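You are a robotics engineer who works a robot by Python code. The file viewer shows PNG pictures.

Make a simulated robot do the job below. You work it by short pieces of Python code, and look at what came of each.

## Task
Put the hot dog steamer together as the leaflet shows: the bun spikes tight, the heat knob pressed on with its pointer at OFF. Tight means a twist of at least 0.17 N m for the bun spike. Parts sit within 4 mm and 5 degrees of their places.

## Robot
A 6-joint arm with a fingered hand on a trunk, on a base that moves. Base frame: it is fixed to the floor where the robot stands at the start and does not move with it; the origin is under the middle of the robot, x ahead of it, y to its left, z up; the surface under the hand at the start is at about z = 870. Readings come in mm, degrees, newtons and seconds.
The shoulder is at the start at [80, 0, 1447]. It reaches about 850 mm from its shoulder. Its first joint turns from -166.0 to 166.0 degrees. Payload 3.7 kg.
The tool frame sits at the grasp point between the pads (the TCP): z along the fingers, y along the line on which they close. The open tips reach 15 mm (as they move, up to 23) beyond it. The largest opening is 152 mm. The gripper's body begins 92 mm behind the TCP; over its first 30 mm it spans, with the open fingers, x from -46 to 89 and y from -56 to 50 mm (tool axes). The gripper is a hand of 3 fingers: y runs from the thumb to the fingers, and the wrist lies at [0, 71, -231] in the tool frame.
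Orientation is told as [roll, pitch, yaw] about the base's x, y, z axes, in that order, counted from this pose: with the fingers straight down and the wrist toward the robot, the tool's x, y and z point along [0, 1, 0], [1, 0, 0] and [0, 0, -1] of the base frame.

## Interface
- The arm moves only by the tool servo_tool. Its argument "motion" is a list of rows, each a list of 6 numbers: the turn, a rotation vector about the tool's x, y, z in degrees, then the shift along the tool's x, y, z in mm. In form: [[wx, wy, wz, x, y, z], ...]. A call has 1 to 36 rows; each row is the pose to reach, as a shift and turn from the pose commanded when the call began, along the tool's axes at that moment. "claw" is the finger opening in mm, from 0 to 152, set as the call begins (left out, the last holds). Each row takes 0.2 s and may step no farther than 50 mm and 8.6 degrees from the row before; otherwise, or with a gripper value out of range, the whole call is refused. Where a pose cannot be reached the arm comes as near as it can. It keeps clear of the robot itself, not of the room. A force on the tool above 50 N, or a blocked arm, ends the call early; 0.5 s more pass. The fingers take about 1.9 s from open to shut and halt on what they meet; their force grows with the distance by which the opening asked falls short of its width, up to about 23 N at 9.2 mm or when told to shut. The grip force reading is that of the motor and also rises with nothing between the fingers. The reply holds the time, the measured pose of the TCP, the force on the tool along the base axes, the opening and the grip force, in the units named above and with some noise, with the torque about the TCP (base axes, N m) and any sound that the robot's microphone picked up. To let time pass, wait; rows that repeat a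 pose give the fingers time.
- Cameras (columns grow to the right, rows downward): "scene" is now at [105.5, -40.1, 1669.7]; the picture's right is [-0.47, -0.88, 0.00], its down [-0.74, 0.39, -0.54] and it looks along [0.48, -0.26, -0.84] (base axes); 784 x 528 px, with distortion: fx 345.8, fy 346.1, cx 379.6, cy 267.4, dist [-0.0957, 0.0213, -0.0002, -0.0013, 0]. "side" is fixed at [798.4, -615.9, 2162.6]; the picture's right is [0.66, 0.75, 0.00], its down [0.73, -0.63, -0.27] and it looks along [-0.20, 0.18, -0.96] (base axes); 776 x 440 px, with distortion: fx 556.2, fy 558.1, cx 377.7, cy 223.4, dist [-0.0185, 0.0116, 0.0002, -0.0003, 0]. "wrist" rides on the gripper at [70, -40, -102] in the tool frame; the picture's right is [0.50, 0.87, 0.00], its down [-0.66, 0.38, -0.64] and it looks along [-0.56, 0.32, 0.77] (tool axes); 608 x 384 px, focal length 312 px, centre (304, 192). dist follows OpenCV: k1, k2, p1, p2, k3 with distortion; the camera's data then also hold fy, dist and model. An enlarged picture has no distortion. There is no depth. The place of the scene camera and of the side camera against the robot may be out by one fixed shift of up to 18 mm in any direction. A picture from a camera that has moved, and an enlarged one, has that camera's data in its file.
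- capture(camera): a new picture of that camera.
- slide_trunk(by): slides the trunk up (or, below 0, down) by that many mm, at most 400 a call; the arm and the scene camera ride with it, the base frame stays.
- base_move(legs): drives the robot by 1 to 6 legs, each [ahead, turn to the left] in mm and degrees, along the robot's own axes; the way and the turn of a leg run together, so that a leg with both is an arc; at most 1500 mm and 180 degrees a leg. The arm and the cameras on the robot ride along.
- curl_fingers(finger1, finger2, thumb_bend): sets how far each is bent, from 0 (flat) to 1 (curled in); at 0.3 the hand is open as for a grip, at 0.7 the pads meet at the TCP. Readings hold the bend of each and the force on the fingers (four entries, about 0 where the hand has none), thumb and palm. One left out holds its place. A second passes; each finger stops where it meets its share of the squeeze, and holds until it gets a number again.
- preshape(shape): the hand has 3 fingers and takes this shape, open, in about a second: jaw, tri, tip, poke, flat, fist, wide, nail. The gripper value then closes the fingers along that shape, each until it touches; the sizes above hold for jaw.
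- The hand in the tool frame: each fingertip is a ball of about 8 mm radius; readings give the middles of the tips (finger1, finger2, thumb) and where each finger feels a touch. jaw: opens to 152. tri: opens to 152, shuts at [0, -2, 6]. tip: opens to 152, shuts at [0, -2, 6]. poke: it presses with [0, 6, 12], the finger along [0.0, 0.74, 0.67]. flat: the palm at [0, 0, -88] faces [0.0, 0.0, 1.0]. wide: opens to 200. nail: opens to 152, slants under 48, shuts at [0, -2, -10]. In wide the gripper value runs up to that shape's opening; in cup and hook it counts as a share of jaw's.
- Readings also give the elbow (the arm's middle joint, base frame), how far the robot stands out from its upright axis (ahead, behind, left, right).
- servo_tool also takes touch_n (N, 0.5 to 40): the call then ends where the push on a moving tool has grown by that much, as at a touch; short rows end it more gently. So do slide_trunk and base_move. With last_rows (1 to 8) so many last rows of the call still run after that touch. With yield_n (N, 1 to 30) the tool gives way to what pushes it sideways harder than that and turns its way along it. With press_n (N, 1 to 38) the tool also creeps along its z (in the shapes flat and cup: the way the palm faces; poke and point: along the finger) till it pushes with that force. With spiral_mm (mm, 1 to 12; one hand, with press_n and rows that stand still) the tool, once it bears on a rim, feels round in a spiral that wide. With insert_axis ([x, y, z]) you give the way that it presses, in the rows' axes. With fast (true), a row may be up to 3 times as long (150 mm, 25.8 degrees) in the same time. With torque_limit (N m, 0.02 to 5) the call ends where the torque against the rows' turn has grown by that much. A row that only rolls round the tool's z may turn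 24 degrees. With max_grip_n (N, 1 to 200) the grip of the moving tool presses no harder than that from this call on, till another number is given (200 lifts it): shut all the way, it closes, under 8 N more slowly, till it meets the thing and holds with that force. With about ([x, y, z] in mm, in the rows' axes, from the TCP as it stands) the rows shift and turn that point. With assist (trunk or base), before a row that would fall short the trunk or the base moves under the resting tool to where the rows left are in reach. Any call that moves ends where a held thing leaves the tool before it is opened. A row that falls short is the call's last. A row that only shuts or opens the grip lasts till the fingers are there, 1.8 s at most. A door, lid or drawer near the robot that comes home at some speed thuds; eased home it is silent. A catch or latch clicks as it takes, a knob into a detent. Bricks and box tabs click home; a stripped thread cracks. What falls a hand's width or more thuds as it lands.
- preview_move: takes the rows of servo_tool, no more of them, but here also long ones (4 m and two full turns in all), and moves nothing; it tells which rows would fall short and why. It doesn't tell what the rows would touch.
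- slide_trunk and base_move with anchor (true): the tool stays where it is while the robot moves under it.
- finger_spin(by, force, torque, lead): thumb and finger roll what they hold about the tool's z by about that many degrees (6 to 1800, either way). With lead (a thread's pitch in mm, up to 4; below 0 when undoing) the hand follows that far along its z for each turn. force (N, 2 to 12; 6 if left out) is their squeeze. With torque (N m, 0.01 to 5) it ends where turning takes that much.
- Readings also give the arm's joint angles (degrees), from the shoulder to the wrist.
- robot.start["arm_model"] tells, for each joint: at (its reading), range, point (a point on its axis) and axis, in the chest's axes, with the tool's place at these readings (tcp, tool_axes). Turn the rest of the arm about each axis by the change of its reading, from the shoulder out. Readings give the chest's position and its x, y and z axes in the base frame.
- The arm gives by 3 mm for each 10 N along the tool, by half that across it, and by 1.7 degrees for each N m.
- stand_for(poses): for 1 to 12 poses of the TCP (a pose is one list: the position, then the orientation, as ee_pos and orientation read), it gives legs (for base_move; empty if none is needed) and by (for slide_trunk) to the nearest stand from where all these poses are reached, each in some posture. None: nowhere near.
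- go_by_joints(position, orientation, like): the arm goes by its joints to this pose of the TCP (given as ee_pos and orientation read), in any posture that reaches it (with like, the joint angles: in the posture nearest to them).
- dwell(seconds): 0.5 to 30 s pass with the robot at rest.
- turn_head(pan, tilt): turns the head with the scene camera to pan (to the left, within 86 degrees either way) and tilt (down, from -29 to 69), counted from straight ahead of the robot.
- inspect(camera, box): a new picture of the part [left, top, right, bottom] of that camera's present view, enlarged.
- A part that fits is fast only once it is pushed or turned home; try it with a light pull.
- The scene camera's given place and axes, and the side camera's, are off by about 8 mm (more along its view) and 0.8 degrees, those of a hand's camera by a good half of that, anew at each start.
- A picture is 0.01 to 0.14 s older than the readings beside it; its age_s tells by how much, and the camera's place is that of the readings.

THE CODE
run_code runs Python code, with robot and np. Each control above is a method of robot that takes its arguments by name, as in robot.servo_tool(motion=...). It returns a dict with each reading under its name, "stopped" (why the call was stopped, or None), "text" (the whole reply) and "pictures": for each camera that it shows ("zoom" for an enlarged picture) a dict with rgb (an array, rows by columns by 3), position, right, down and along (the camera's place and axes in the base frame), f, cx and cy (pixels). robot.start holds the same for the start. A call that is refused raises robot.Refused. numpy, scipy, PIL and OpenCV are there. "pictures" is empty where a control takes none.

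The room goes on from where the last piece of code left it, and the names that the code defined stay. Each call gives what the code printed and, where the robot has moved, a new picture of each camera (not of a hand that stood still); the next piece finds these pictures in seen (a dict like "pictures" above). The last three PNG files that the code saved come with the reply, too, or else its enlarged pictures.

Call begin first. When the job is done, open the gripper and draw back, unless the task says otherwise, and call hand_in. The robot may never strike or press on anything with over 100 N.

Request:
begin()

```text
The code runs in /workdir/runs/start0.
t: 0.0
ee_pos: [525.8, 106.8, 923.0]
orientation: [0.0, 0.0, 0.0]
wrist_force: [0.0, 0.0, 0.4]
wrist_torque: [-0.01, 0.0, 0.02]
finger_gap: 152.1
grasp_force: 0.2
shape: jaw
bend: [0.3, 0.3, 0.3]
finger forces: [0.1, 0.1, 0.0, 0.1, 0.0, 0.0]
fingertips: [[72.9, 41.7, 6.0], [-72.7, 42.6, 6.8], [-0.3, -84.4, 7.1]]
joint angles: [-11.7, 49.3, 0.0, 26.7, 8.3, -115.2, 12.6]
elbow: [357.9, 57.8, 1249.8]
trunk travel left (down, up): [-807.0, 33.0]
robot x, y, heading: [-1.0, -2.3, -0.2]
stands out: [652.0, 268.0, 304.0, 304.0]
chest position: [0.8, -0.2, 1446.3]
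chest axes: [[1.0, 0.0, 0.0], [0.0, 1.0, 0.0], [0.0, 0.0, 1.0]]
head pan, tilt: [-28.0, 57.0]
at 0 s; pictures: scene, wrist, side
```

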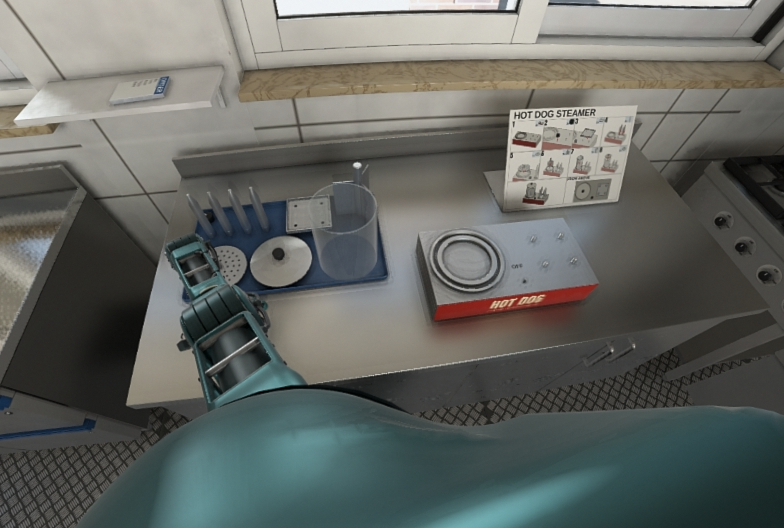

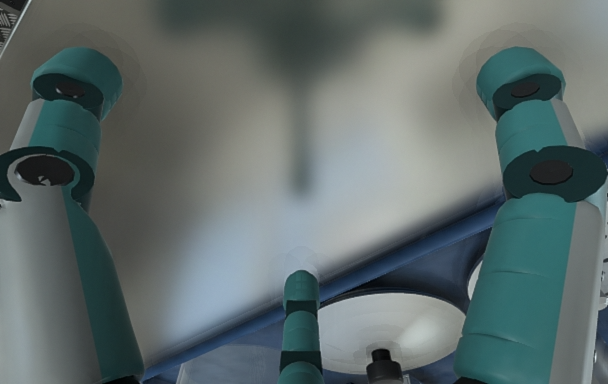

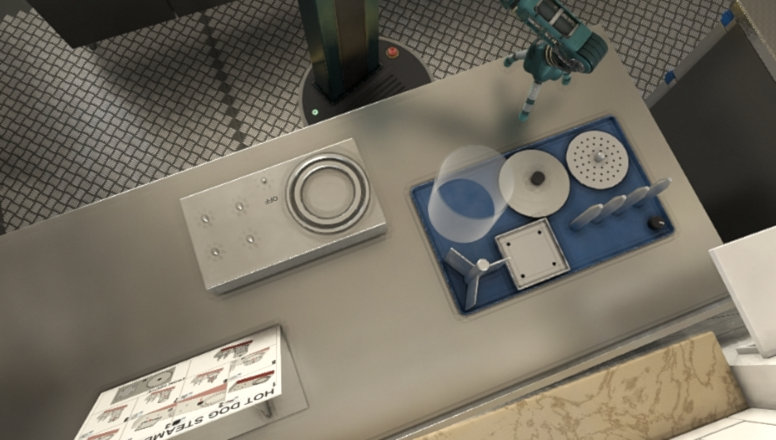

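```python
import numpy as np, cv2, json
from PIL import Image
print(robot.start.keys())
print(robot.start['arm_model'])
r=robot.inspect(camera='scene',box=[495,95,645,215])
z=r['pictures']['zoom']
print({k:v for k,v in z.items() if k!='rgb'}, z['rgb'].shape)
Image.fromarray(z['rgb']).save('leaflet.png')
r=robot.inspect(camera='scene',box=[165,150,405,310])
Image.fromarray(r['pictures']['zoom']['rgb']).save('tray.png')
r=robot.inspect(camera='side',box=[400,100,700,330])
Image.fromarray(r['pictures']['zoom']['rgb']).save('tray2.png')
```

```text
dict_keys(['stopped', 'text', 't', 'ee_pos', 'orientation', 'wrist_force', 'wrist_torque', 'finger_gap', 'grasp_force', 'shape', 'bend', 'finger forces', 'fingertips', 'joint angles', 'elbow', 'trunk travel left (down, up)', 'robot x, y, heading', 'stands out', 'chest position', 'chest axes', 'head pan, tilt', 'pictures', 'arm_model'])
{'at': [-11.71, 49.33, 0.0, 26.66, 8.29, -115.17, 12.56], 'range': [[-164.0, 164.0], [-66.0, 124.0], [0.0, 0.0], [2.0, 147.0], [-164.0, 164.0], [-115.0, 55.0], [-172.0, 172.0]], 'point': [[79.9, -0.1, 98.3], [79.9, -0.1, 0.1], [156.0, 15.7, -66.7], [355.8, 57.1, -195.8], [427.1, 71.9, -250.0], [596.1, 106.9, -293.1], [551.1, 106.9, -346.7]], 'axis': [[0.0, 0.0, -1.0], [0.2029, -0.9792, 0.0], [0.0, 0.0, 0.0], [0.2029, -0.9792, 0.0], [0.9501, 0.1969, -0.242], [0.1666, -0.9761, -0.1399], [-0.6428, 0.0001, -0.7661]], 'slides': [False, False, False, False, False, False, False], 'tcp': [525.4, 106.9, -523.7], 'tool_axes': [[0.0, 1.0, 0.0], [1.0, 0.0, 0.0], [0.0, 0.0, -1.0]]}
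{'position': array([ 105.5,  -40.1, 1669.7]), 'right': array([-4.699e-01, -8.827e-01,  1.000e-04]), 'down': array([-0.7406,  0.3942, -0.5442]), 'along': array([ 0.4804, -0.2558, -0.8389]), 'f': 1369.2, 'cx': -409.0, 'cy': 737.1, 'age_s': 0.043} (527, 784, 3)
at 0 s; pictures: leaflet.png, tray.png, tray2.png
```

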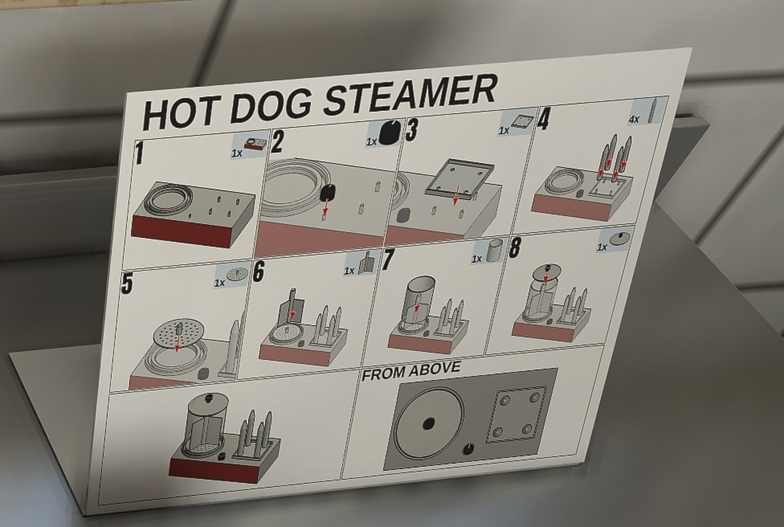

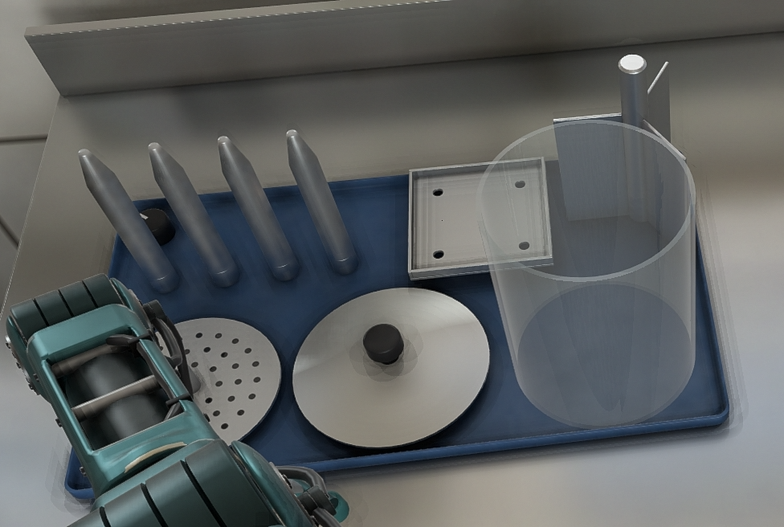

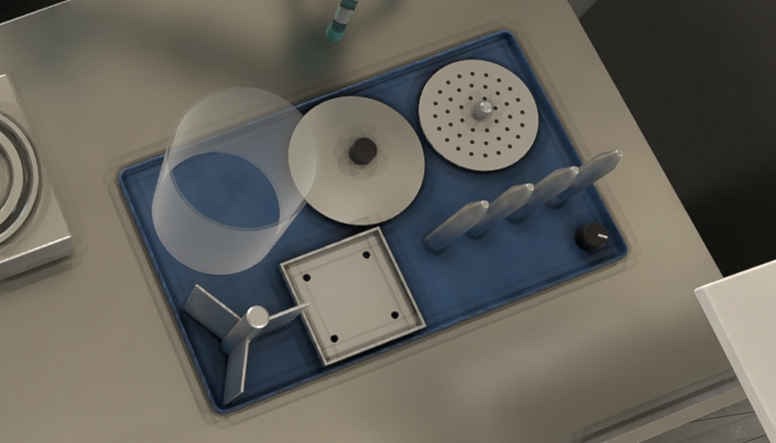

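```python
def zoom(cam,box,name):
    r=robot.inspect(camera=cam,box=box)
    z=r['pictures']['zoom']
    Image.fromarray(z['rgb']).save(name)
    return z
zoom('scene',[505,112,580,162],'a.png')
zoom('scene',[565,107,640,157],'b.png')
zoom('scene',[503,145,578,210],'c.png')
```

```text
at 0 s; pictures: a.png, b.png, c.png
```

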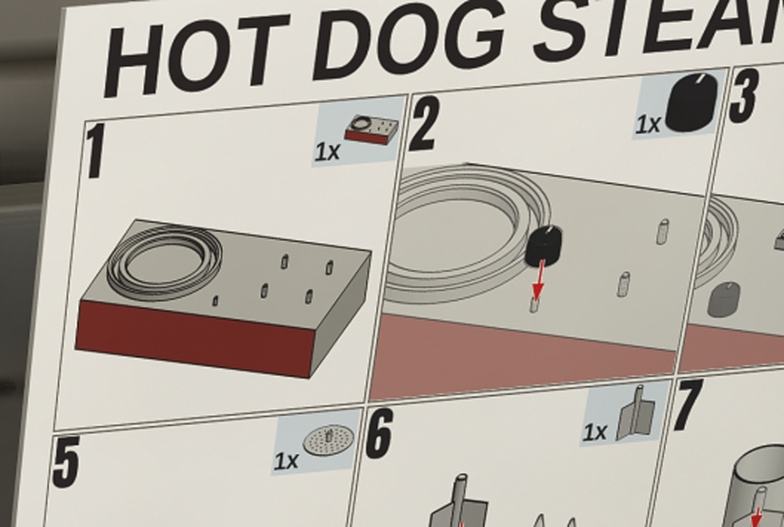

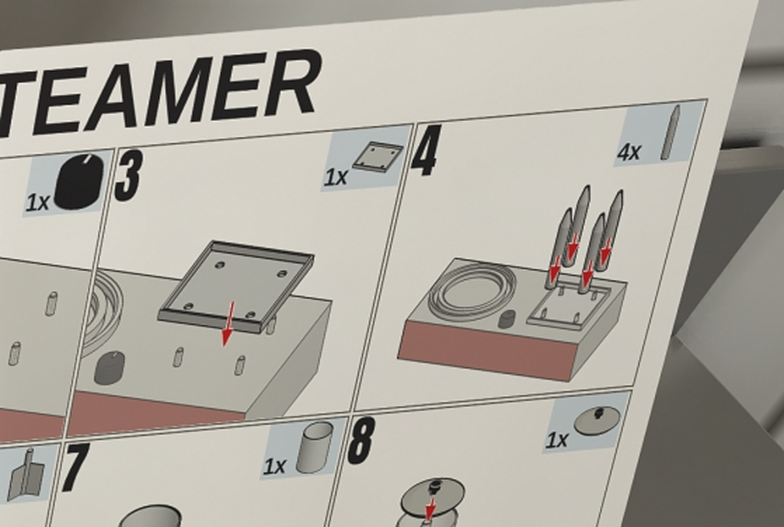

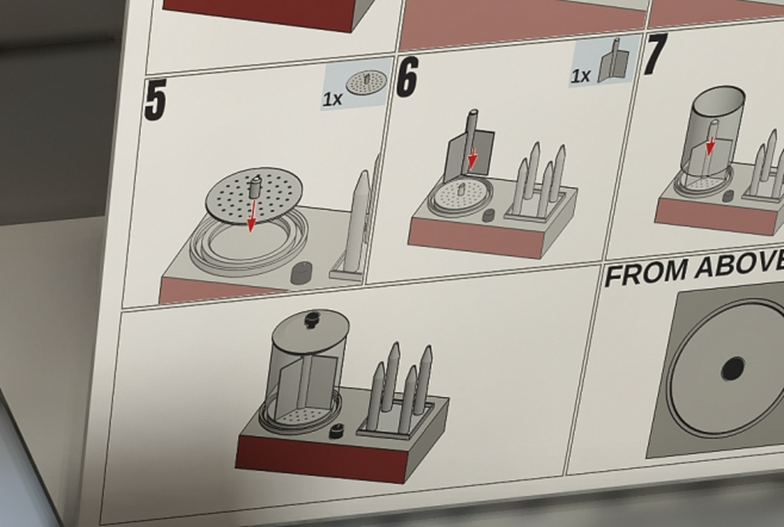

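```python
zoom('scene',[560,142,635,207],'a.png')
zoom('scene',[405,205,610,330],'b.png')
zoom('side',[170,125,400,305],'c.png')
```

```text
at 0 s; pictures: a.png, b.png, c.png
```

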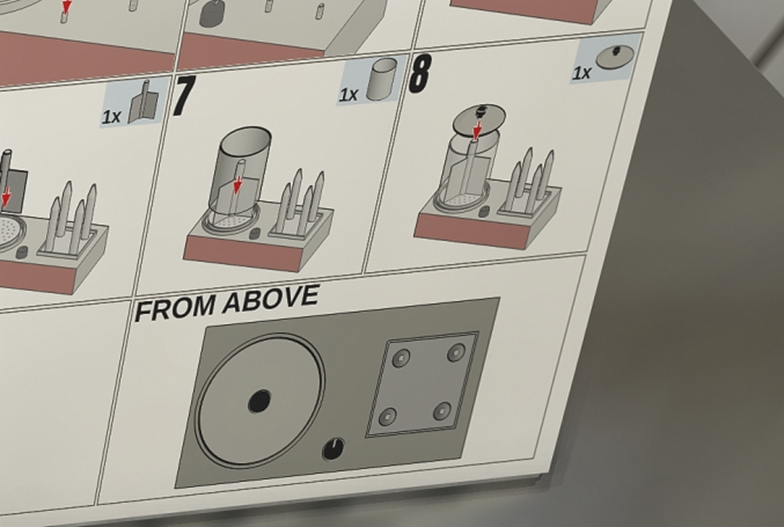

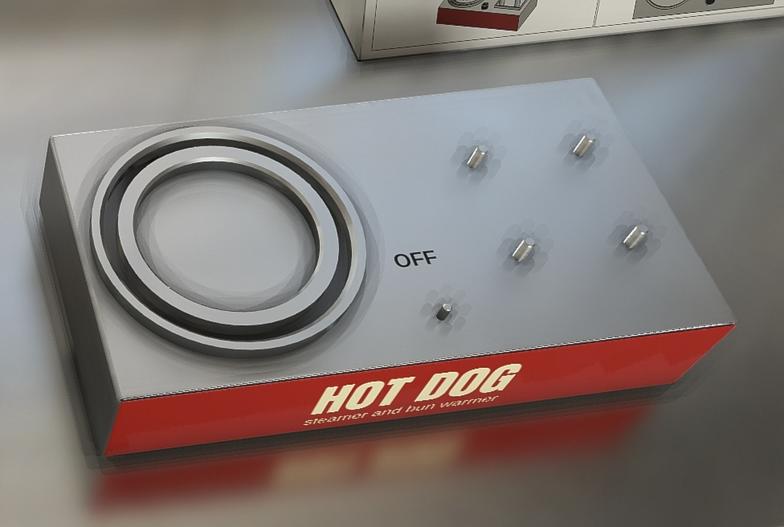

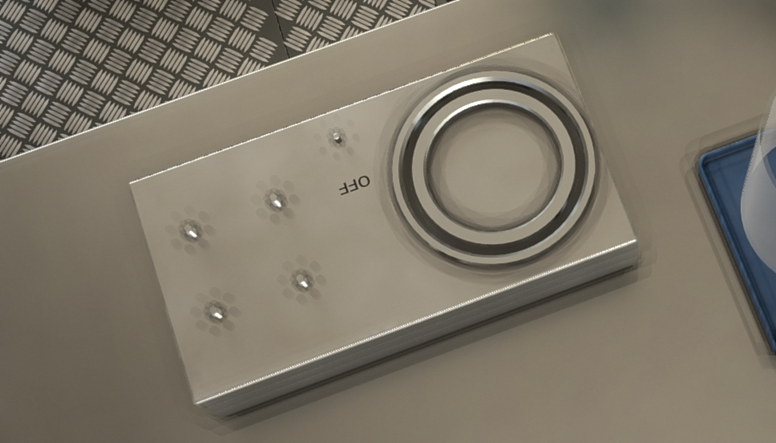

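```python
def ray(p,u,v):
    d=p['along']+p['right']*(u-p['cx'])/p['f']+p['down']*(v-p['cy'])/p.get('fy',p['f'])
    return np.array(p['position'],float), d/np.linalg.norm(d)
def onz(p,u,v,z):
    o,d=ray(p,u,v); return o+d*(z-o[2])/d[2]
def proj(p,X):
    d=np.array(X,float)-p['position']
    w=d@p['along']
    return np.array([p['cx']+p['f']*(d@p['right'])/w, p['cy']+p.get('fy',p['f'])*(d@p['down'])/w])
def tri(obs):
    A=np.zeros((3,3));b=np.zeros(3);R=[]
    for p,u,v in obs:
        o,d=ray(p,u,v);M=np.eye(3)-np.outer(d,d);A+=M;b+=M@o;R.append((o,M))
    X=np.linalg.solve(A,b)
    return X,[round(float(np.linalg.norm(M@(X-o))),1) for o,M in R]
np.set_printoptions(precision=2,suppress=True)
Zs_base=zoom('scene',[405,205,610,330],'x.png'); Zd_base=zoom('side',[170,125,400,305],'x.png')
Zs_tray=zoom('scene',[165,150,405,310],'x.png'); Zd_tray=zoom('side',[400,100,700,330],'x.png')
pairs={'FL':((121,400),(554,34)),'FR':((735,323),(131,183)),'BR':((593,78),(196,404)),'BL':((52,137),(636,240)),
'shaft':((446,307),(337,136)),'s1':((527,243),(277,202)),'s2':((640,229),(192,232)),'s3':((481,150),(303,282)),'s4':((587,139),(216,314))}
for k,(a,b) in pairs.items(): print(k,*tri([(Zs_base,*a),(Zd_base,*b)]))
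pairs={'sp1':((83,152),(619,154)),'sp2':((154,146),(575,170)),'sp3':((223,139),(530,187)),'sp4':((292,133),(485,204)),'lidknob':((383,340),(363,151)),'div':((632,63),(257,317)),'knob':((153,219),(594,236)),
'dripBL':((410,170),(425,325)),'dripBR':((544,157),(327,365)),'dripFL':((410,272),(379,227)),'dripFR':((553,259),(280,264))}
for k,(a,b) in pairs.items(): print(k,*tri([(Zs_tray,*a),(Zd_tray,*b)]))
zoom('side',[630,200,680,245],'a.png')
zoom('side',[240,160,300,215],'b.png')
zoom('scene',[500,255,560,295],'c.png')
```

```text
FL [ 354.53 -314.23  979.57] [5.8, 5.8]
FR [ 214.44 -695.71  976.18] [1.7, 1.7]
BR [ 414.04 -773.1   969.5 ] [2.6, 2.6]
BL [ 554.36 -388.    972.96] [6.2, 6.2]
shaft [ 307.12 -528.56  991.14] [3.2, 3.2]
s1 [ 320.46 -608.04  990.49] [3.8, 3.8]
s2 [ 293.47 -681.63  990.76] [3.2, 3.2]
s3 [ 394.01 -635.77  989.05] [3.8, 3.8]
s4 [ 366.93 -710.24  986.93] [2.6, 2.6]
sp1 [ 898.86  110.34 1048.25] [10.3, 10.3]
sp2 [ 878.88   59.03 1048.61] [10.9, 10.9]
sp3 [ 859.52    7.63 1049.03] [10.3, 10.3]
sp4 [ 840.17  -43.45 1048.76] [10.3, 10.3]
lidknob [700.62 -43.4  932.5 ] [9.4, 9.4]
div [ 767.47 -317.88 1062.88] [7.1, 7.1]
knob [962.03 102.66 902.09] [10.7, 10.7]
dripBL [ 901.86 -133.09  906.85] [9.2, 9.2]
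dripBR [ 858.41 -254.44  905.33] [9.5, 9.5]
dripFL [780.27 -89.11 909.44] [10.3, 10.3]
dripFR [ 734.12 -210.25  907.38] [9.0, 9.0]
at 0 s; pictures: a.png, b.png, c.png
```

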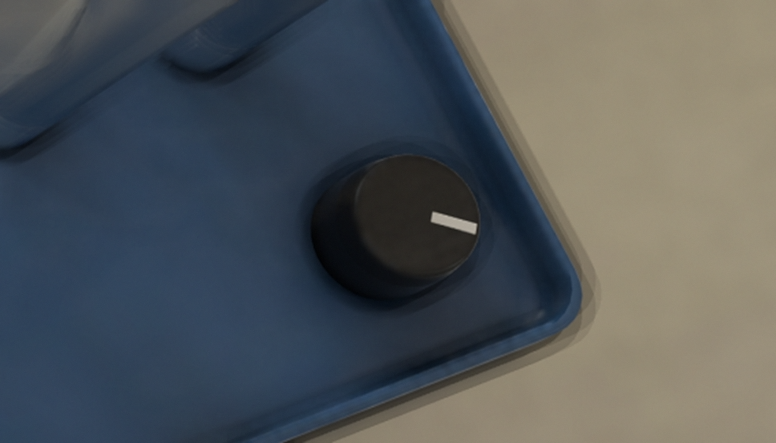

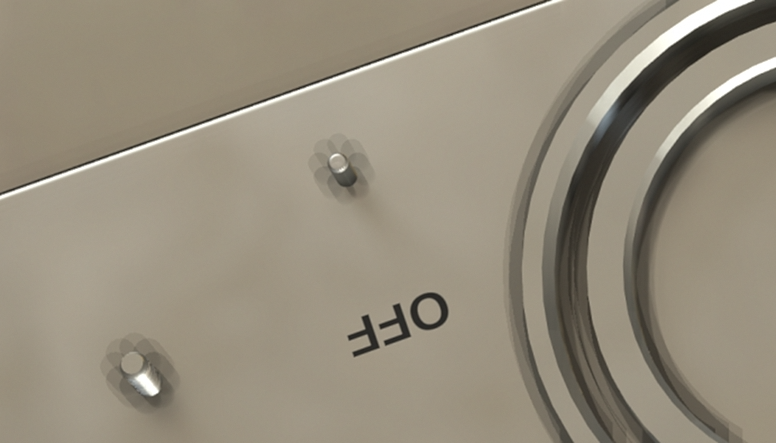

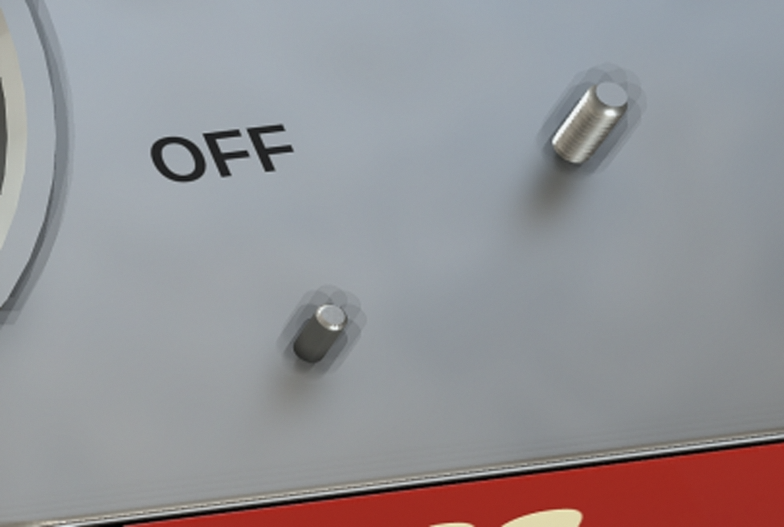

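```python
import time
from scipy.spatial.transform import Rotation as Rot
from scipy.optimize import least_squares
R0=np.array([[0,1,0],[1,0,0],[0,0,-1]],float).T
def o2R(o): return Rot.from_euler('xyz',o,degrees=True).as_matrix()@R0
def R2o(R): return Rot.from_matrix(R@R0.T).as_euler('xyz',degrees=True)
AM=robot.start['arm_model']
JI=[0,1,3,4,5,6]
def fk(q):
    R=np.eye(3);t=np.zeros(3);pts=[]
    for k,i in enumerate(JI):
        a=np.array(AM['axis'][i]);a=a/np.linalg.norm(a);p=np.array(AM['point'][i])
        pts.append(R@p+t)
        Ri=Rot.from_rotvec(a*np.radians(q[k]-AM['at'][i])).as_matrix()
        ti=p-Ri@p
        t=R@ti+t;R=R@Ri
    return R@np.array(AM['tcp'])+t, R@np.array(AM['tool_axes']).T, pts
LO=np.array([AM['range'][i][0] for i in JI]);HI=np.array([AM['range'][i][1] for i in JI])
print(robot.start['pictures']['scene'].keys())
S0=robot.start['pictures']
def undist(p,u,v):
    K=np.array([[p['f'],0,p['cx']],[0,p.get('fy',p['f']),p['cy']],[0,0,1]])
    if 'dist' in p:
        x=cv2.undistortPoints(np.array([[[u,v]]],float),K,np.array(p['dist'],float),P=K)[0,0]; return x[0],x[1]
    return u,v
_ray0=ray
def ray(p,u,v):
    u,v=undist(p,u,v)
    d=np.array(p['along'])+np.array(p['right'])*(u-p['cx'])/p['f']+np.array(p['down'])*(v-p['cy'])/p.get('fy',p['f'])
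    return np.array(p['position'],float), d/np.linalg.norm(d)
for uv in [(128,404),(400,372),(764,312),(184,180),(640,150)]: print('counter',onz(S0['scene'],*uv,870))
for uv in [(0,234),(300,131),(598,28)]: print('counter side',onz(S0['side'],*uv,870))
print('glass top scene',[onz(Zs_tray,*uv,1080) for uv in [(478,205),(696,195),(590,121),(585,281)]])
print('glass top',tri([(Zs_tray,587,201),(Zd_tray,217,214)]))
print('glass bot',tri([(Zs_tray,604,353),(Zd_tray,240,147)]))
print('plate pin',onz(Zd_tray,485,107,910), [onz(Zd_tray,*uv,880) for uv in [(419,113),(538,116),(478,60),(480,170)]])
print('lid', [onz(Zd_tray,*uv,890) for uv in [(288,157),(425,163),(356,96),(358,225)]])
print('ring', [onz(Zd_base,*uv,985) for uv in [(393,170),(597,168),(401,170),(588,168),(412,168),(577,166),(427,168),(562,166)]])
```

```text
dict_keys(['position', 'right', 'down', 'along', 'f', 'cx', 'cy', 'fy', 'dist', 'model', 'age_s', 'rgb'])
counter [504.44 403.07 870.  ]
counter [ 285.67 -189.87  870.  ]
counter [  -75.7  -1166.99   870.  ]
counter [1194.6   140.79  870.  ]
counter [  566.75 -1422.43   870.  ]
counter side [  -53.04 -1082.68   870.  ]
counter side [ 214.79 -367.64  870.  ]
counter side [506.52 425.08 870.  ]
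glass top scene [array([ 658.85, -149.27, 1080.  ]), array([ 593.06, -293.72, 1080.  ]), array([ 699.28, -257.45, 1080.  ]), array([ 558.31, -188.58, 1080.  ])]
glass top (array([ 662.96, -245.01, 1028.54]), [10.9, 10.9])
glass bot (array([ 592.41, -180.31,  966.17]), [27.1, 27.1])
plate pin [762.69 134.56 910.  ] [array([711.57,  82.3 , 880.  ]), array([815.23, 194.75, 880.  ]), array([710.75, 194.47, 880.  ]), array([816.31,  84.21, 880.  ])]
lid [array([644.73, -91.25, 890.  ]), array([764.15,  33.36, 890.  ]), array([642.77,  32.9 , 890.  ]), array([765.86, -88.61, 890.  ])]
ring [array([ 366.4, -508. ,  985. ]), array([ 486.55, -367.45,  985.  ]), array([ 371.17, -502.54,  985.  ]), array([ 481.18, -373.6 ,  985.  ]), array([ 376.24, -493.83,  985.  ]), array([ 473.17, -379.87,  985.  ]), array([ 385.18, -483.58,  985.  ]), array([ 464.22, -390.12,  985.  ])]
at 0 s; pictures: none, as the robot has not moved
```

```python
zb=zoom('side',[270,0,470,140],'a.png')
zoom('scene',[100,330,784,528],'b.png')
for P in [[962,103,905],[899,110,1000],[818,-172,900],[767,-318,1040],[307,-528,1000],[367,-710,1130]]:
    for yaw in [-20,160]:
        r=robot.stand_for(poses=[P+[0,0,yaw]])
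        print(P,yaw,r['text'])
```

```text
[962, 103, 905] -20 legs: None
by: None
[962, 103, 905] 160 legs: None
by: None
[899, 110, 1000] -20 legs: None
by: None
[899, 110, 1000] 160 legs: None
by: None
[818, -172, 900] -20 legs: None
by: None
[818, -172, 900] 160 legs: None
by: None
[767, -318, 1040] -20 legs: None
by: None
[767, -318, 1040] 160 legs: None
by: None
[307, -528, 1000] -20 legs: None
by: None
[307, -528, 1000] 160 legs: [[0.0, -90.0], [75.0, 0.0], [0.0, 90.0]]
by: -100.0
[367, -710, 1130] -20 legs: None
by: None
[367, -710, 1130] 160 legs: [[0.0, 76.0], [-309.2, 0.0], [0.0, -76.0]]
by: -100.0
at 0 s; pictures: scene, wrist, side, a.png, b.png
```

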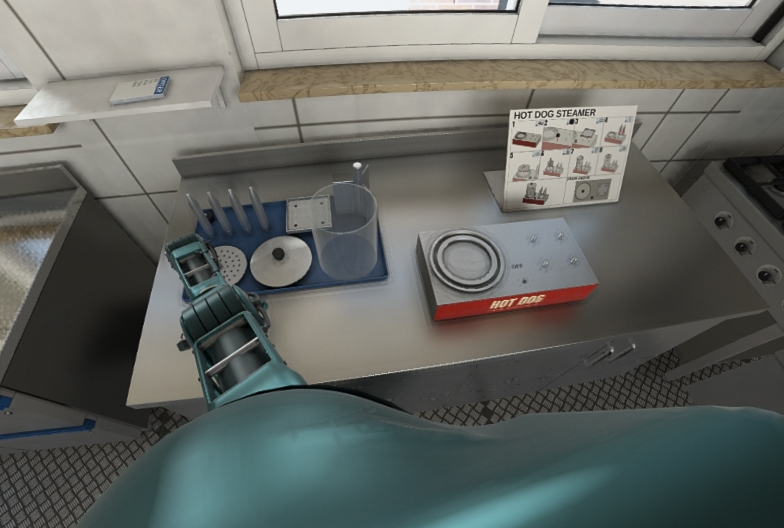

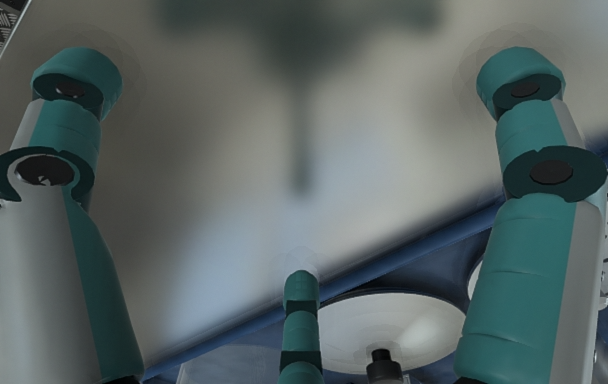

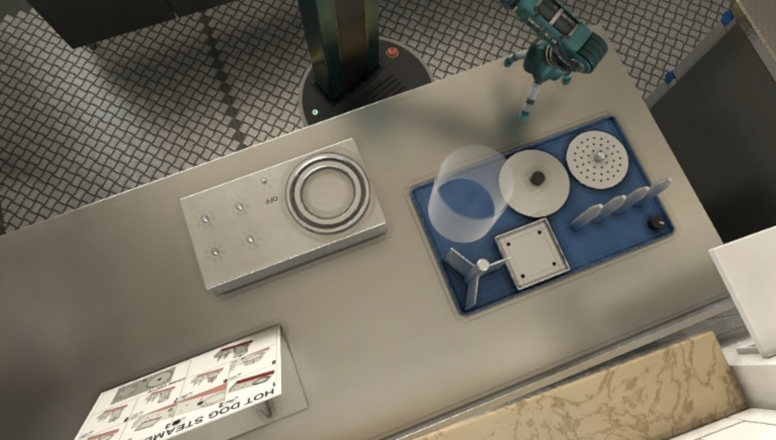

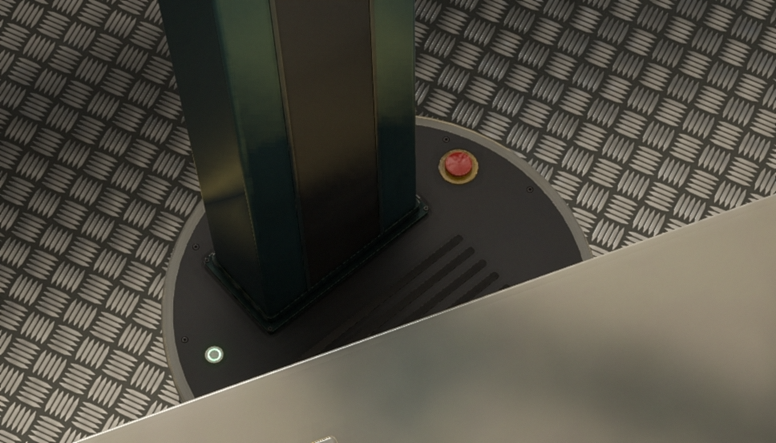

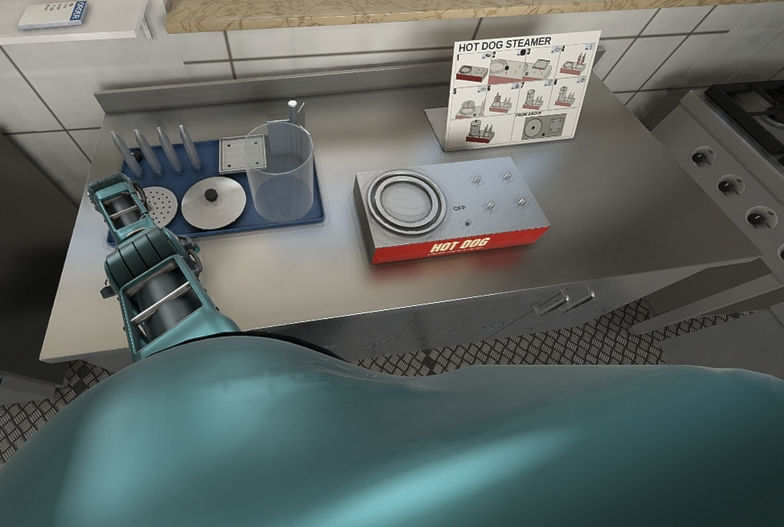

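```python
def ik(P,R,q0=None,n=12,seed=0):
    # P,R in chest frame
    rng=np.random.default_rng(seed);sols=[]
    def res(q):
        p,r,_=fk(q)
        return np.r_[p-P,Rot.from_matrix(r@R.T).as_rotvec()*300]
    starts=[np.clip(q0,LO+1e-3,HI-1e-3)] if q0 is not None else []
    starts+= [LO+(HI-LO)*rng.random(6) for _ in range(n)]
    for s in starts:
        o=least_squares(res,s,bounds=(LO,HI),max_nfev=60)
        if np.linalg.norm(o.fun)<1 and not any(np.abs(o.x-x).max()<2 for x in sols): sols.append(o.x)
    return sols
q0=np.array([AM['at'][i] for i in JI])
print(fk(q0))
print(fk(np.zeros(6)))
for d in [400,550,650,720]:
  for yaw in [0,90,135,180,-90]:
    s=ik(np.array([d,0,-350.]),o2R([0,0,yaw]),n=8)
    print(d,yaw,[np.round(x).astype(int).tolist() for x in s])
```

```text
(array([ 525.4,  106.9, -523.7]), array([[ 0.,  1.,  0.],
       [ 1.,  0.,  0.],
       [ 0.,  0., -1.]]), [array([79.9, -0.1, 98.3]), array([79.9, -0.1,  0.1]), array([ 355.8,   57.1, -195.8]), array([ 427.1,   71.9, -250. ]), array([ 596.1,  106.9, -293.1]), array([ 551.1,  106.9, -346.7])])
(array([ 174.04,   -0.1 , -825.03]), array([[ 0.  ,  0.77,  0.64],
       [ 1.  , -0.  , -0.  ],
       [-0.  ,  0.64, -0.77]]), [array([79.9, -0.1, 98.3]), array([79.9, -0.1,  0.1]), array([ 114.94,   -0.07, -341.28]), array([  79.98,   -0.04, -425.06]), array([  79.95,   -0.07, -602.94]), array([  79.94,   -0.07, -672.93])])
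400 0 []
400 90 []
400 135 []
400 180 []
400 -90 []
550 0 []
550 90 []
550 135 [[-7, 31, 102, -31, -104, -144]]
550 180 []
550 -90 []
650 0 []
650 90 [[-7, 59, 43, -41, -104, -93]]
650 135 [[-6, 47, 70, -30, -89, -137]]
650 180 []
650 -90 [[7, 59, 44, 41, -104, 93]]
720 0 []
720 90 []
720 135 [[-5, 68, 25, -32, -68, -124], [-5, 78, 2, -36, -57, -116]]
720 180 []
720 -90 []
at 0 s; pictures: none, as the robot has not moved
```

```python
pz,Rz0,ptsz=fk(np.zeros(6))
SH=np.array([79.9,-0.1,0.1]); WC_tool=Rz0.T@(ptsz[4]-pz); print(WC_tool)
e0=ptsz[2]-SH; f0=ptsz[4]-ptsz[2]; L1=np.hypot(e0[0],e0[2]);L2=np.hypot(f0[0],f0[2])
a1=np.arctan2(e0[0],-e0[2]);a2=np.arctan2(f0[0],-f0[2]);print(L1,L2,np.degrees([a1,a2]))
def rx(ax,deg): return Rot.from_rotvec(np.array(ax,float)*np.radians(deg)).as_matrix()
def aik(P,R,lim=True):
    W=P+R@WC_tool-SH
    out=[]
    d=np.hypot(W[0],W[1]);D=np.linalg.norm(W)
    c=(D*D-L1*L1-L2*L2)/(2*L1*L2)
    if abs(c)>1: return out
    q1=-np.degrees(np.arctan2(W[1],W[0]))
    for sg in [1,-1]:
        g=sg*np.arccos(c)
        phi=np.arctan2(d,-W[2])-np.arctan2(L2*np.sin(g),L1+L2*np.cos(g))
        q2=np.degrees(phi-a1);q3=np.degrees(g+a1-a2)
        Rf=rx([0,0,-1],q1)@rx([0,-1,0],q2+q3)
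        M=Rf.T@R@Rz0.T
        a,b,cc=Rot.from_matrix(M).as_euler('ZYZ',degrees=True)
        for (A,B,C) in [(a,b,cc),(a+180,-b,cc+180)]:
            q=np.array([q1,q2,q3,-A,-B,-C]);q=(q+180)%360-180
            if (not lim) or (np.all(q>=LO) and np.all(q<=HI)): out.append(q)
    return out
print(aik(np.array([650,0,-350.]),o2R([0,0,135])))
def margin(q): return np.minimum(q-LO,HI-q)
for z in [-500,-400,-300,-200,-100,0]:
    print('z',z)
    for d in range(350,760,50):
        row=''
        for yaw in range(-180,180,10):
            s=aik(np.array([d+80,0,z],float),o2R([0,0,yaw]))
            row+='#' if s else '.'
        print('  ',d,row)
```

```text
[  -0.    70.7 -230.6]
343.17555159650834 263.9908059860896 [ 5.86 -7.62]
[array([  -5.5 ,   46.99,   70.04,  -29.75,  -89.08, -136.58])]
z -500
   350 .#########.................#########
   400 .##########...............##########
   450 .###########.............###########
   500 .############...........############
   550 .########...................########
   600 .###.............................###
   650 ....................................
   700 ....................................
   750 ....................................
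z -400
   350 .######.......................######
   400 .#######.....................#######
   450 .########...................########
   500 .#########.................#########
   550 .###########.............###########
   600 .#######.....................#######
   650 .#.................................#
   700 ....................................
   750 ....................................
z -300
   350 ....................................
   400 ....................................
   450 ..####.........................####.
   500 ..######.....................######.
   550 .#########.................#########
   600 .########...................########
   650 .####...........................####
   700 ....................................
   750 ....................................
z -200
   350 ....................................
   400 ....................................
   450 ....................................
   500 ....................................
   550 ..#####.......................#####.
   600 .#########.................#########
   650 .####...........................####
   700 ....................................
   750 ....................................
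z -100
   350 ....................................
   400 ....................................
   450 ....................................
   500 ....................................
   550 ..##.............................##.
   600 ..#######...................#######.
   650 .###.............................###
   700 ....................................
   750 ....................................
z 0
   350 ....................................
   400 ....................................
   450 ....................................
   500 ....................................
   550 ....................................
   600 ..####.........................####.
   650 ....................................
   700 ....................................
   750 ....................................
at 0 s; pictures: none, as the robot has not moved
```

```python
z1=zoom('scene',[380,310,720,430],'a.png')
z2=zoom('scene',[60,330,260,470],'b.png')
TH=np.radians(-20.5);U=np.array([np.cos(TH),np.sin(TH),0]);V=np.array([-np.sin(TH),np.cos(TH),0])
def uv(P): return np.array([P@U,P@V,P[2]])
def xy(u,v,z): return U*u+V*v+np.array([0,0,z])
for p in [(420,411),(550,389),(670,352)]:
    print([uv(onz(S0['scene'],*p,z)) for z in (0,100,150)])
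```

```text
[array([ 382.21, -224.22,    0.  ]), array([ 366.08, -210.83,  100.  ]), array([ 358.02, -204.13,  150.  ])]
[array([ 385.46, -867.58,   -0.  ]), array([ 369.13, -815.65,  100.  ]), array([ 360.97, -789.69,  150.  ])]
[array([  456.45, -1597.97,     0.  ]), array([  435.87, -1502.3 ,   100.  ]), array([  425.58, -1454.47,   150.  ])]
at 0 s; pictures: a.png, b.png
```

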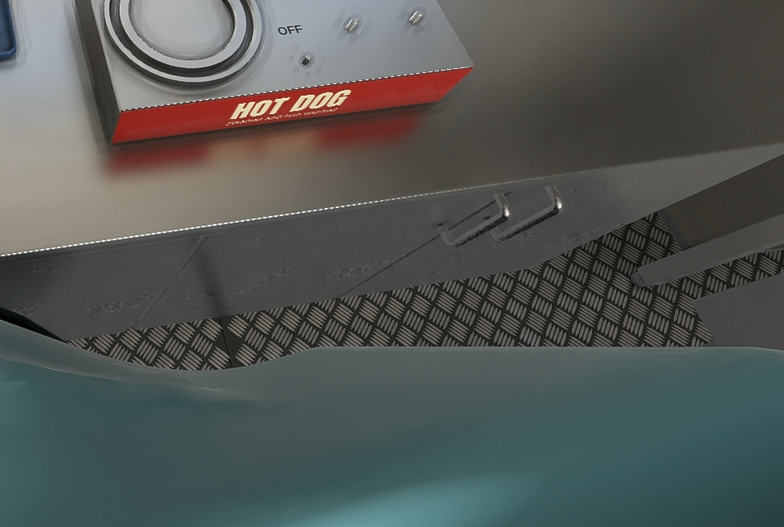

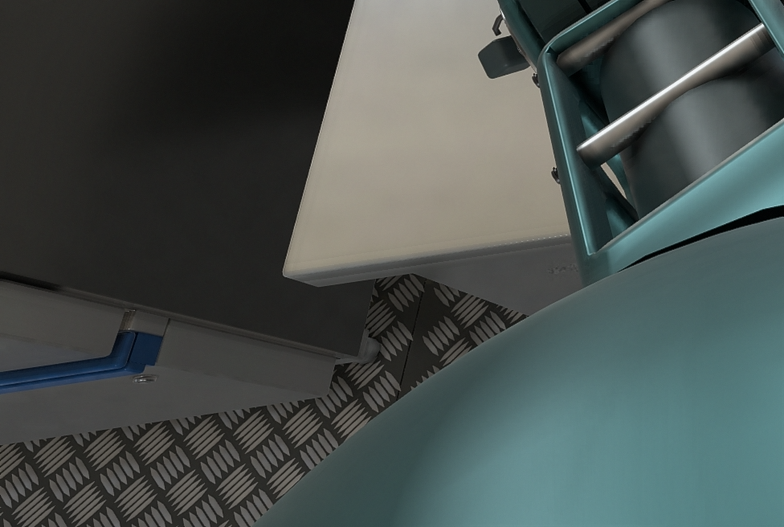

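```python
print([uv(onz(z2,345,360,z)) for z in (0,100)], uv(onz(z2,285,272,870)))
r=robot.turn_head(pan=45,tilt=55); pl=robot.capture(camera='scene')['pictures']['scene']; Image.fromarray(pl['rgb']).save('a.png')
r=robot.turn_head(pan=-80,tilt=55); pr=robot.capture(camera='scene')['pictures']['scene']; Image.fromarray(pr['rgb']).save('b.png')
r=robot.turn_head(pan=85,tilt=45); pl2=robot.capture(camera='scene')['pictures']['scene']; Image.fromarray(pl2['rgb']).save('c.png')
r=robot.turn_head(pan=-15,tilt=50)
print(r['text'])
```

```text
[array([ 443.36, 1053.72,    0.  ]), array([423.57, 990.57, 100.  ])] [330.48 556.81 870.  ]
t: 9.4
ee_pos: [525.8, 106.8, 923.0]
orientation: [0.0, 0.0, 0.0]
wrist_force: [0.3, -0.7, 0.0]
wrist_torque: [0.03, 0.0, -0.02]
finger_gap: 152.1
grasp_force: 0.1
shape: jaw
bend: [0.3, 0.3, 0.3]
finger forces: [0.0, 0.1, 0.1, 0.0, 0.0, 0.1]
fingertips: [[72.9, 41.7, 6.0], [-72.7, 42.6, 6.8], [-0.3, -84.4, 7.1]]
joint angles: [-11.7, 49.3, 0.0, 26.7, 8.3, -115.2, 12.6]
elbow: [357.9, 57.8, 1249.8]
trunk travel left (down, up): [-807.0, 33.0]
robot x, y, heading: [-1.0, -2.3, -0.2]
stands out: [652.0, 268.0, 304.0, 304.0]
chest position: [0.8, -0.2, 1446.3]
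chest axes: [[1.0, 0.0, -0.0001], [0.0, 1.0, -0.0001], [0.0001, 0.0001, 1.0]]
head pan, tilt: [-15.0, 49.9]
at 9 s; pictures: scene, wrist, side, a.png, b.png, c.png
```

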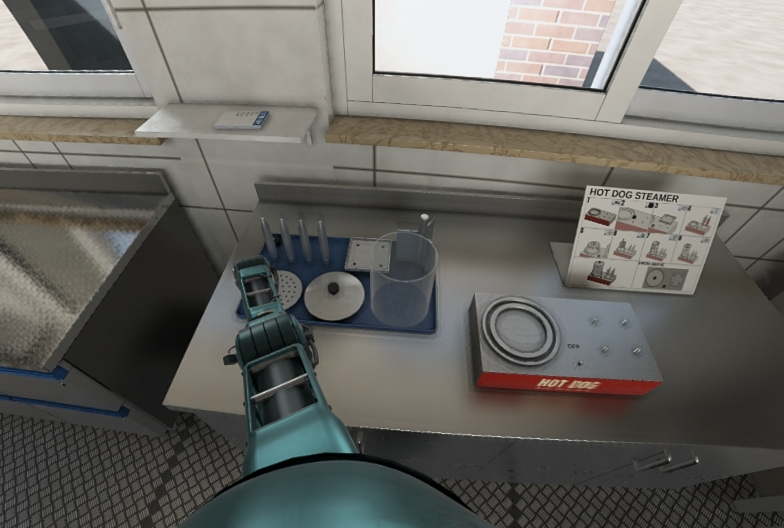

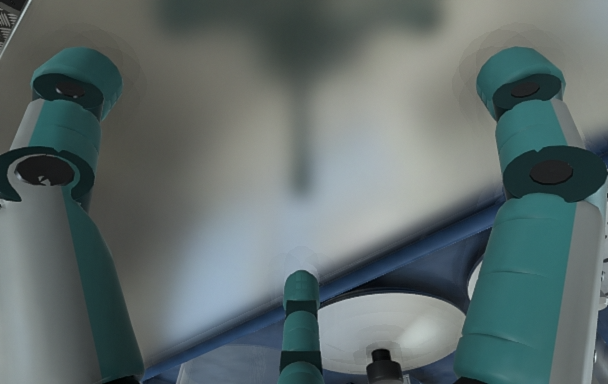

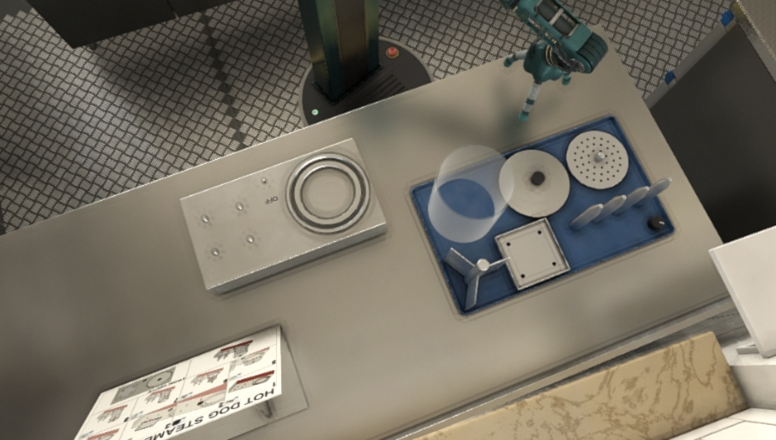

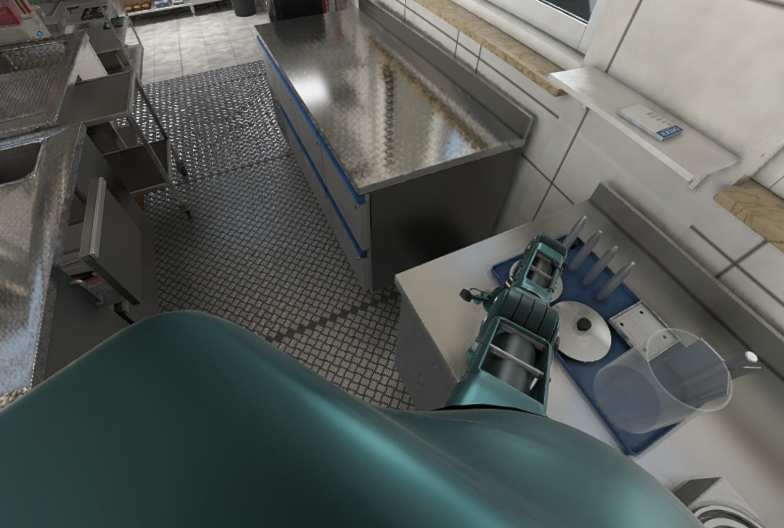

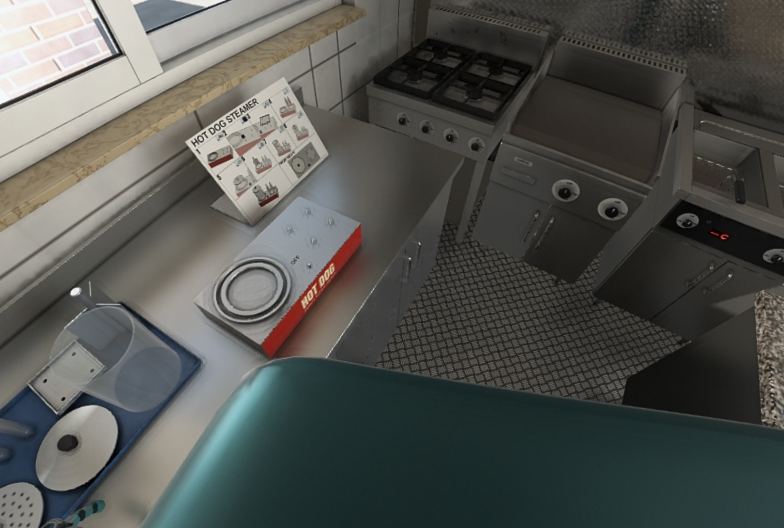

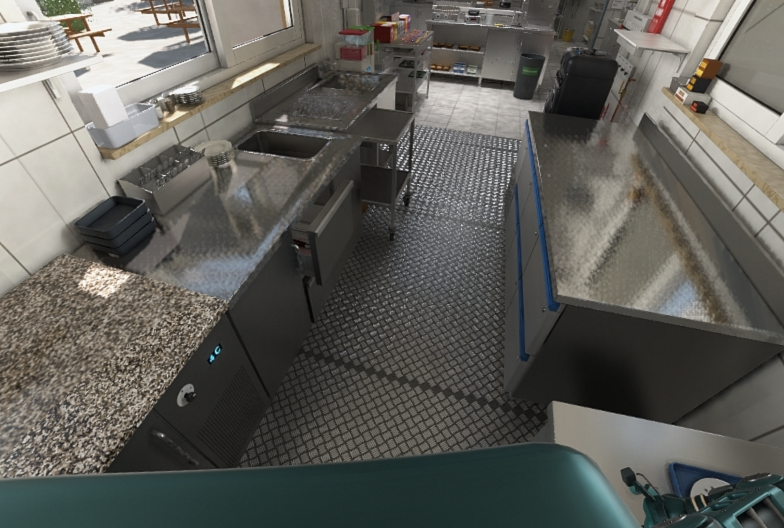

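```python
for p in [(110,470),(228,302),(360,137)]: print('opp',uv(onz(pl2,*p,880)))
for p in [(755,292),(760,425)]: print('oppR',uv(onz(pr,*p,880)))
for p in [(560,303),(528,113)]: print('leftunit',uv(onz(pl2,*p,880)))
sc=seen['scene']
for p in [(135,130),(315,135),(320,110),(160,105)]: print('shelf',[uv(onz(sc,*p,z)) for z in (1150,1200,1250)])
for p in [(330,140),(700,180)]: print('sill',[uv(onz(sc,*p,z)) for z in (1100,1150,1200)])
for p in [(258,205),(500,222)]: print('back',[uv(onz(sc,*p,z)) for z in (870,)])
X,e=tri([(sc,135,130),(S0['side'],712,250)]);print(uv(X),e)
X,e=tri([(sc,315,135),(S0['side'],712,250)]);print(uv(X),e)
X,e=tri([(sc,328,132),(S0['side'],714,335)]);print(uv(X),e)
z1=zoom('scene',[300,400,450,500],'a.png')
```

```text
opp [-617.44  124.85  880.  ]
opp [-623.75  621.5   880.  ]
opp [-589.01 1830.1   880.  ]
oppR [ -642.56 -1028.14   880.  ]
oppR [-628.73 -607.57  880.  ]
leftunit [361.14 890.16 880.  ]
leftunit [ 326.38 2499.11  880.  ]
shelf [array([1078.97,  920.58, 1150.  ]), array([ 988.95,  835.74, 1200.  ]), array([ 898.93,  750.91, 1250.  ])]
shelf [array([1071.37,  307.91, 1150.  ]), array([ 982.07,  280.77, 1200.  ]), array([ 892.77,  253.64, 1250.  ])]
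shelf [array([1238.26,  328.78, 1150.  ]), array([1133.24,  299.68, 1200.  ]), array([1028.22,  270.58, 1250.  ])]
shelf [array([1260.15,  932.11, 1150.  ]), array([1153.07,  846.19, 1200.  ]), array([1045.99,  760.27, 1250.  ])]
sill [array([1132.52,  278.82, 1100.  ]), array([1045.64,  256.53, 1150.  ]), array([ 958.76,  234.23, 1200.  ])]
sill [array([1059.27, -893.21, 1100.  ]), array([ 978.69, -814.63, 1150.  ]), array([ 898.12, -736.04, 1200.  ])]
back [array([1057.68,  558.41,  870.  ])]
back [array([1049.85, -314.59,  870.  ])]
[ 888.78  529.06 1209.33] [182.7, 182.7]
[ 966.34  295.16 1222.45] [23.5, 23.5]
[1105.49  284.34 1148.61] [10.6, 10.6]
at 9 s; pictures: a.png
```

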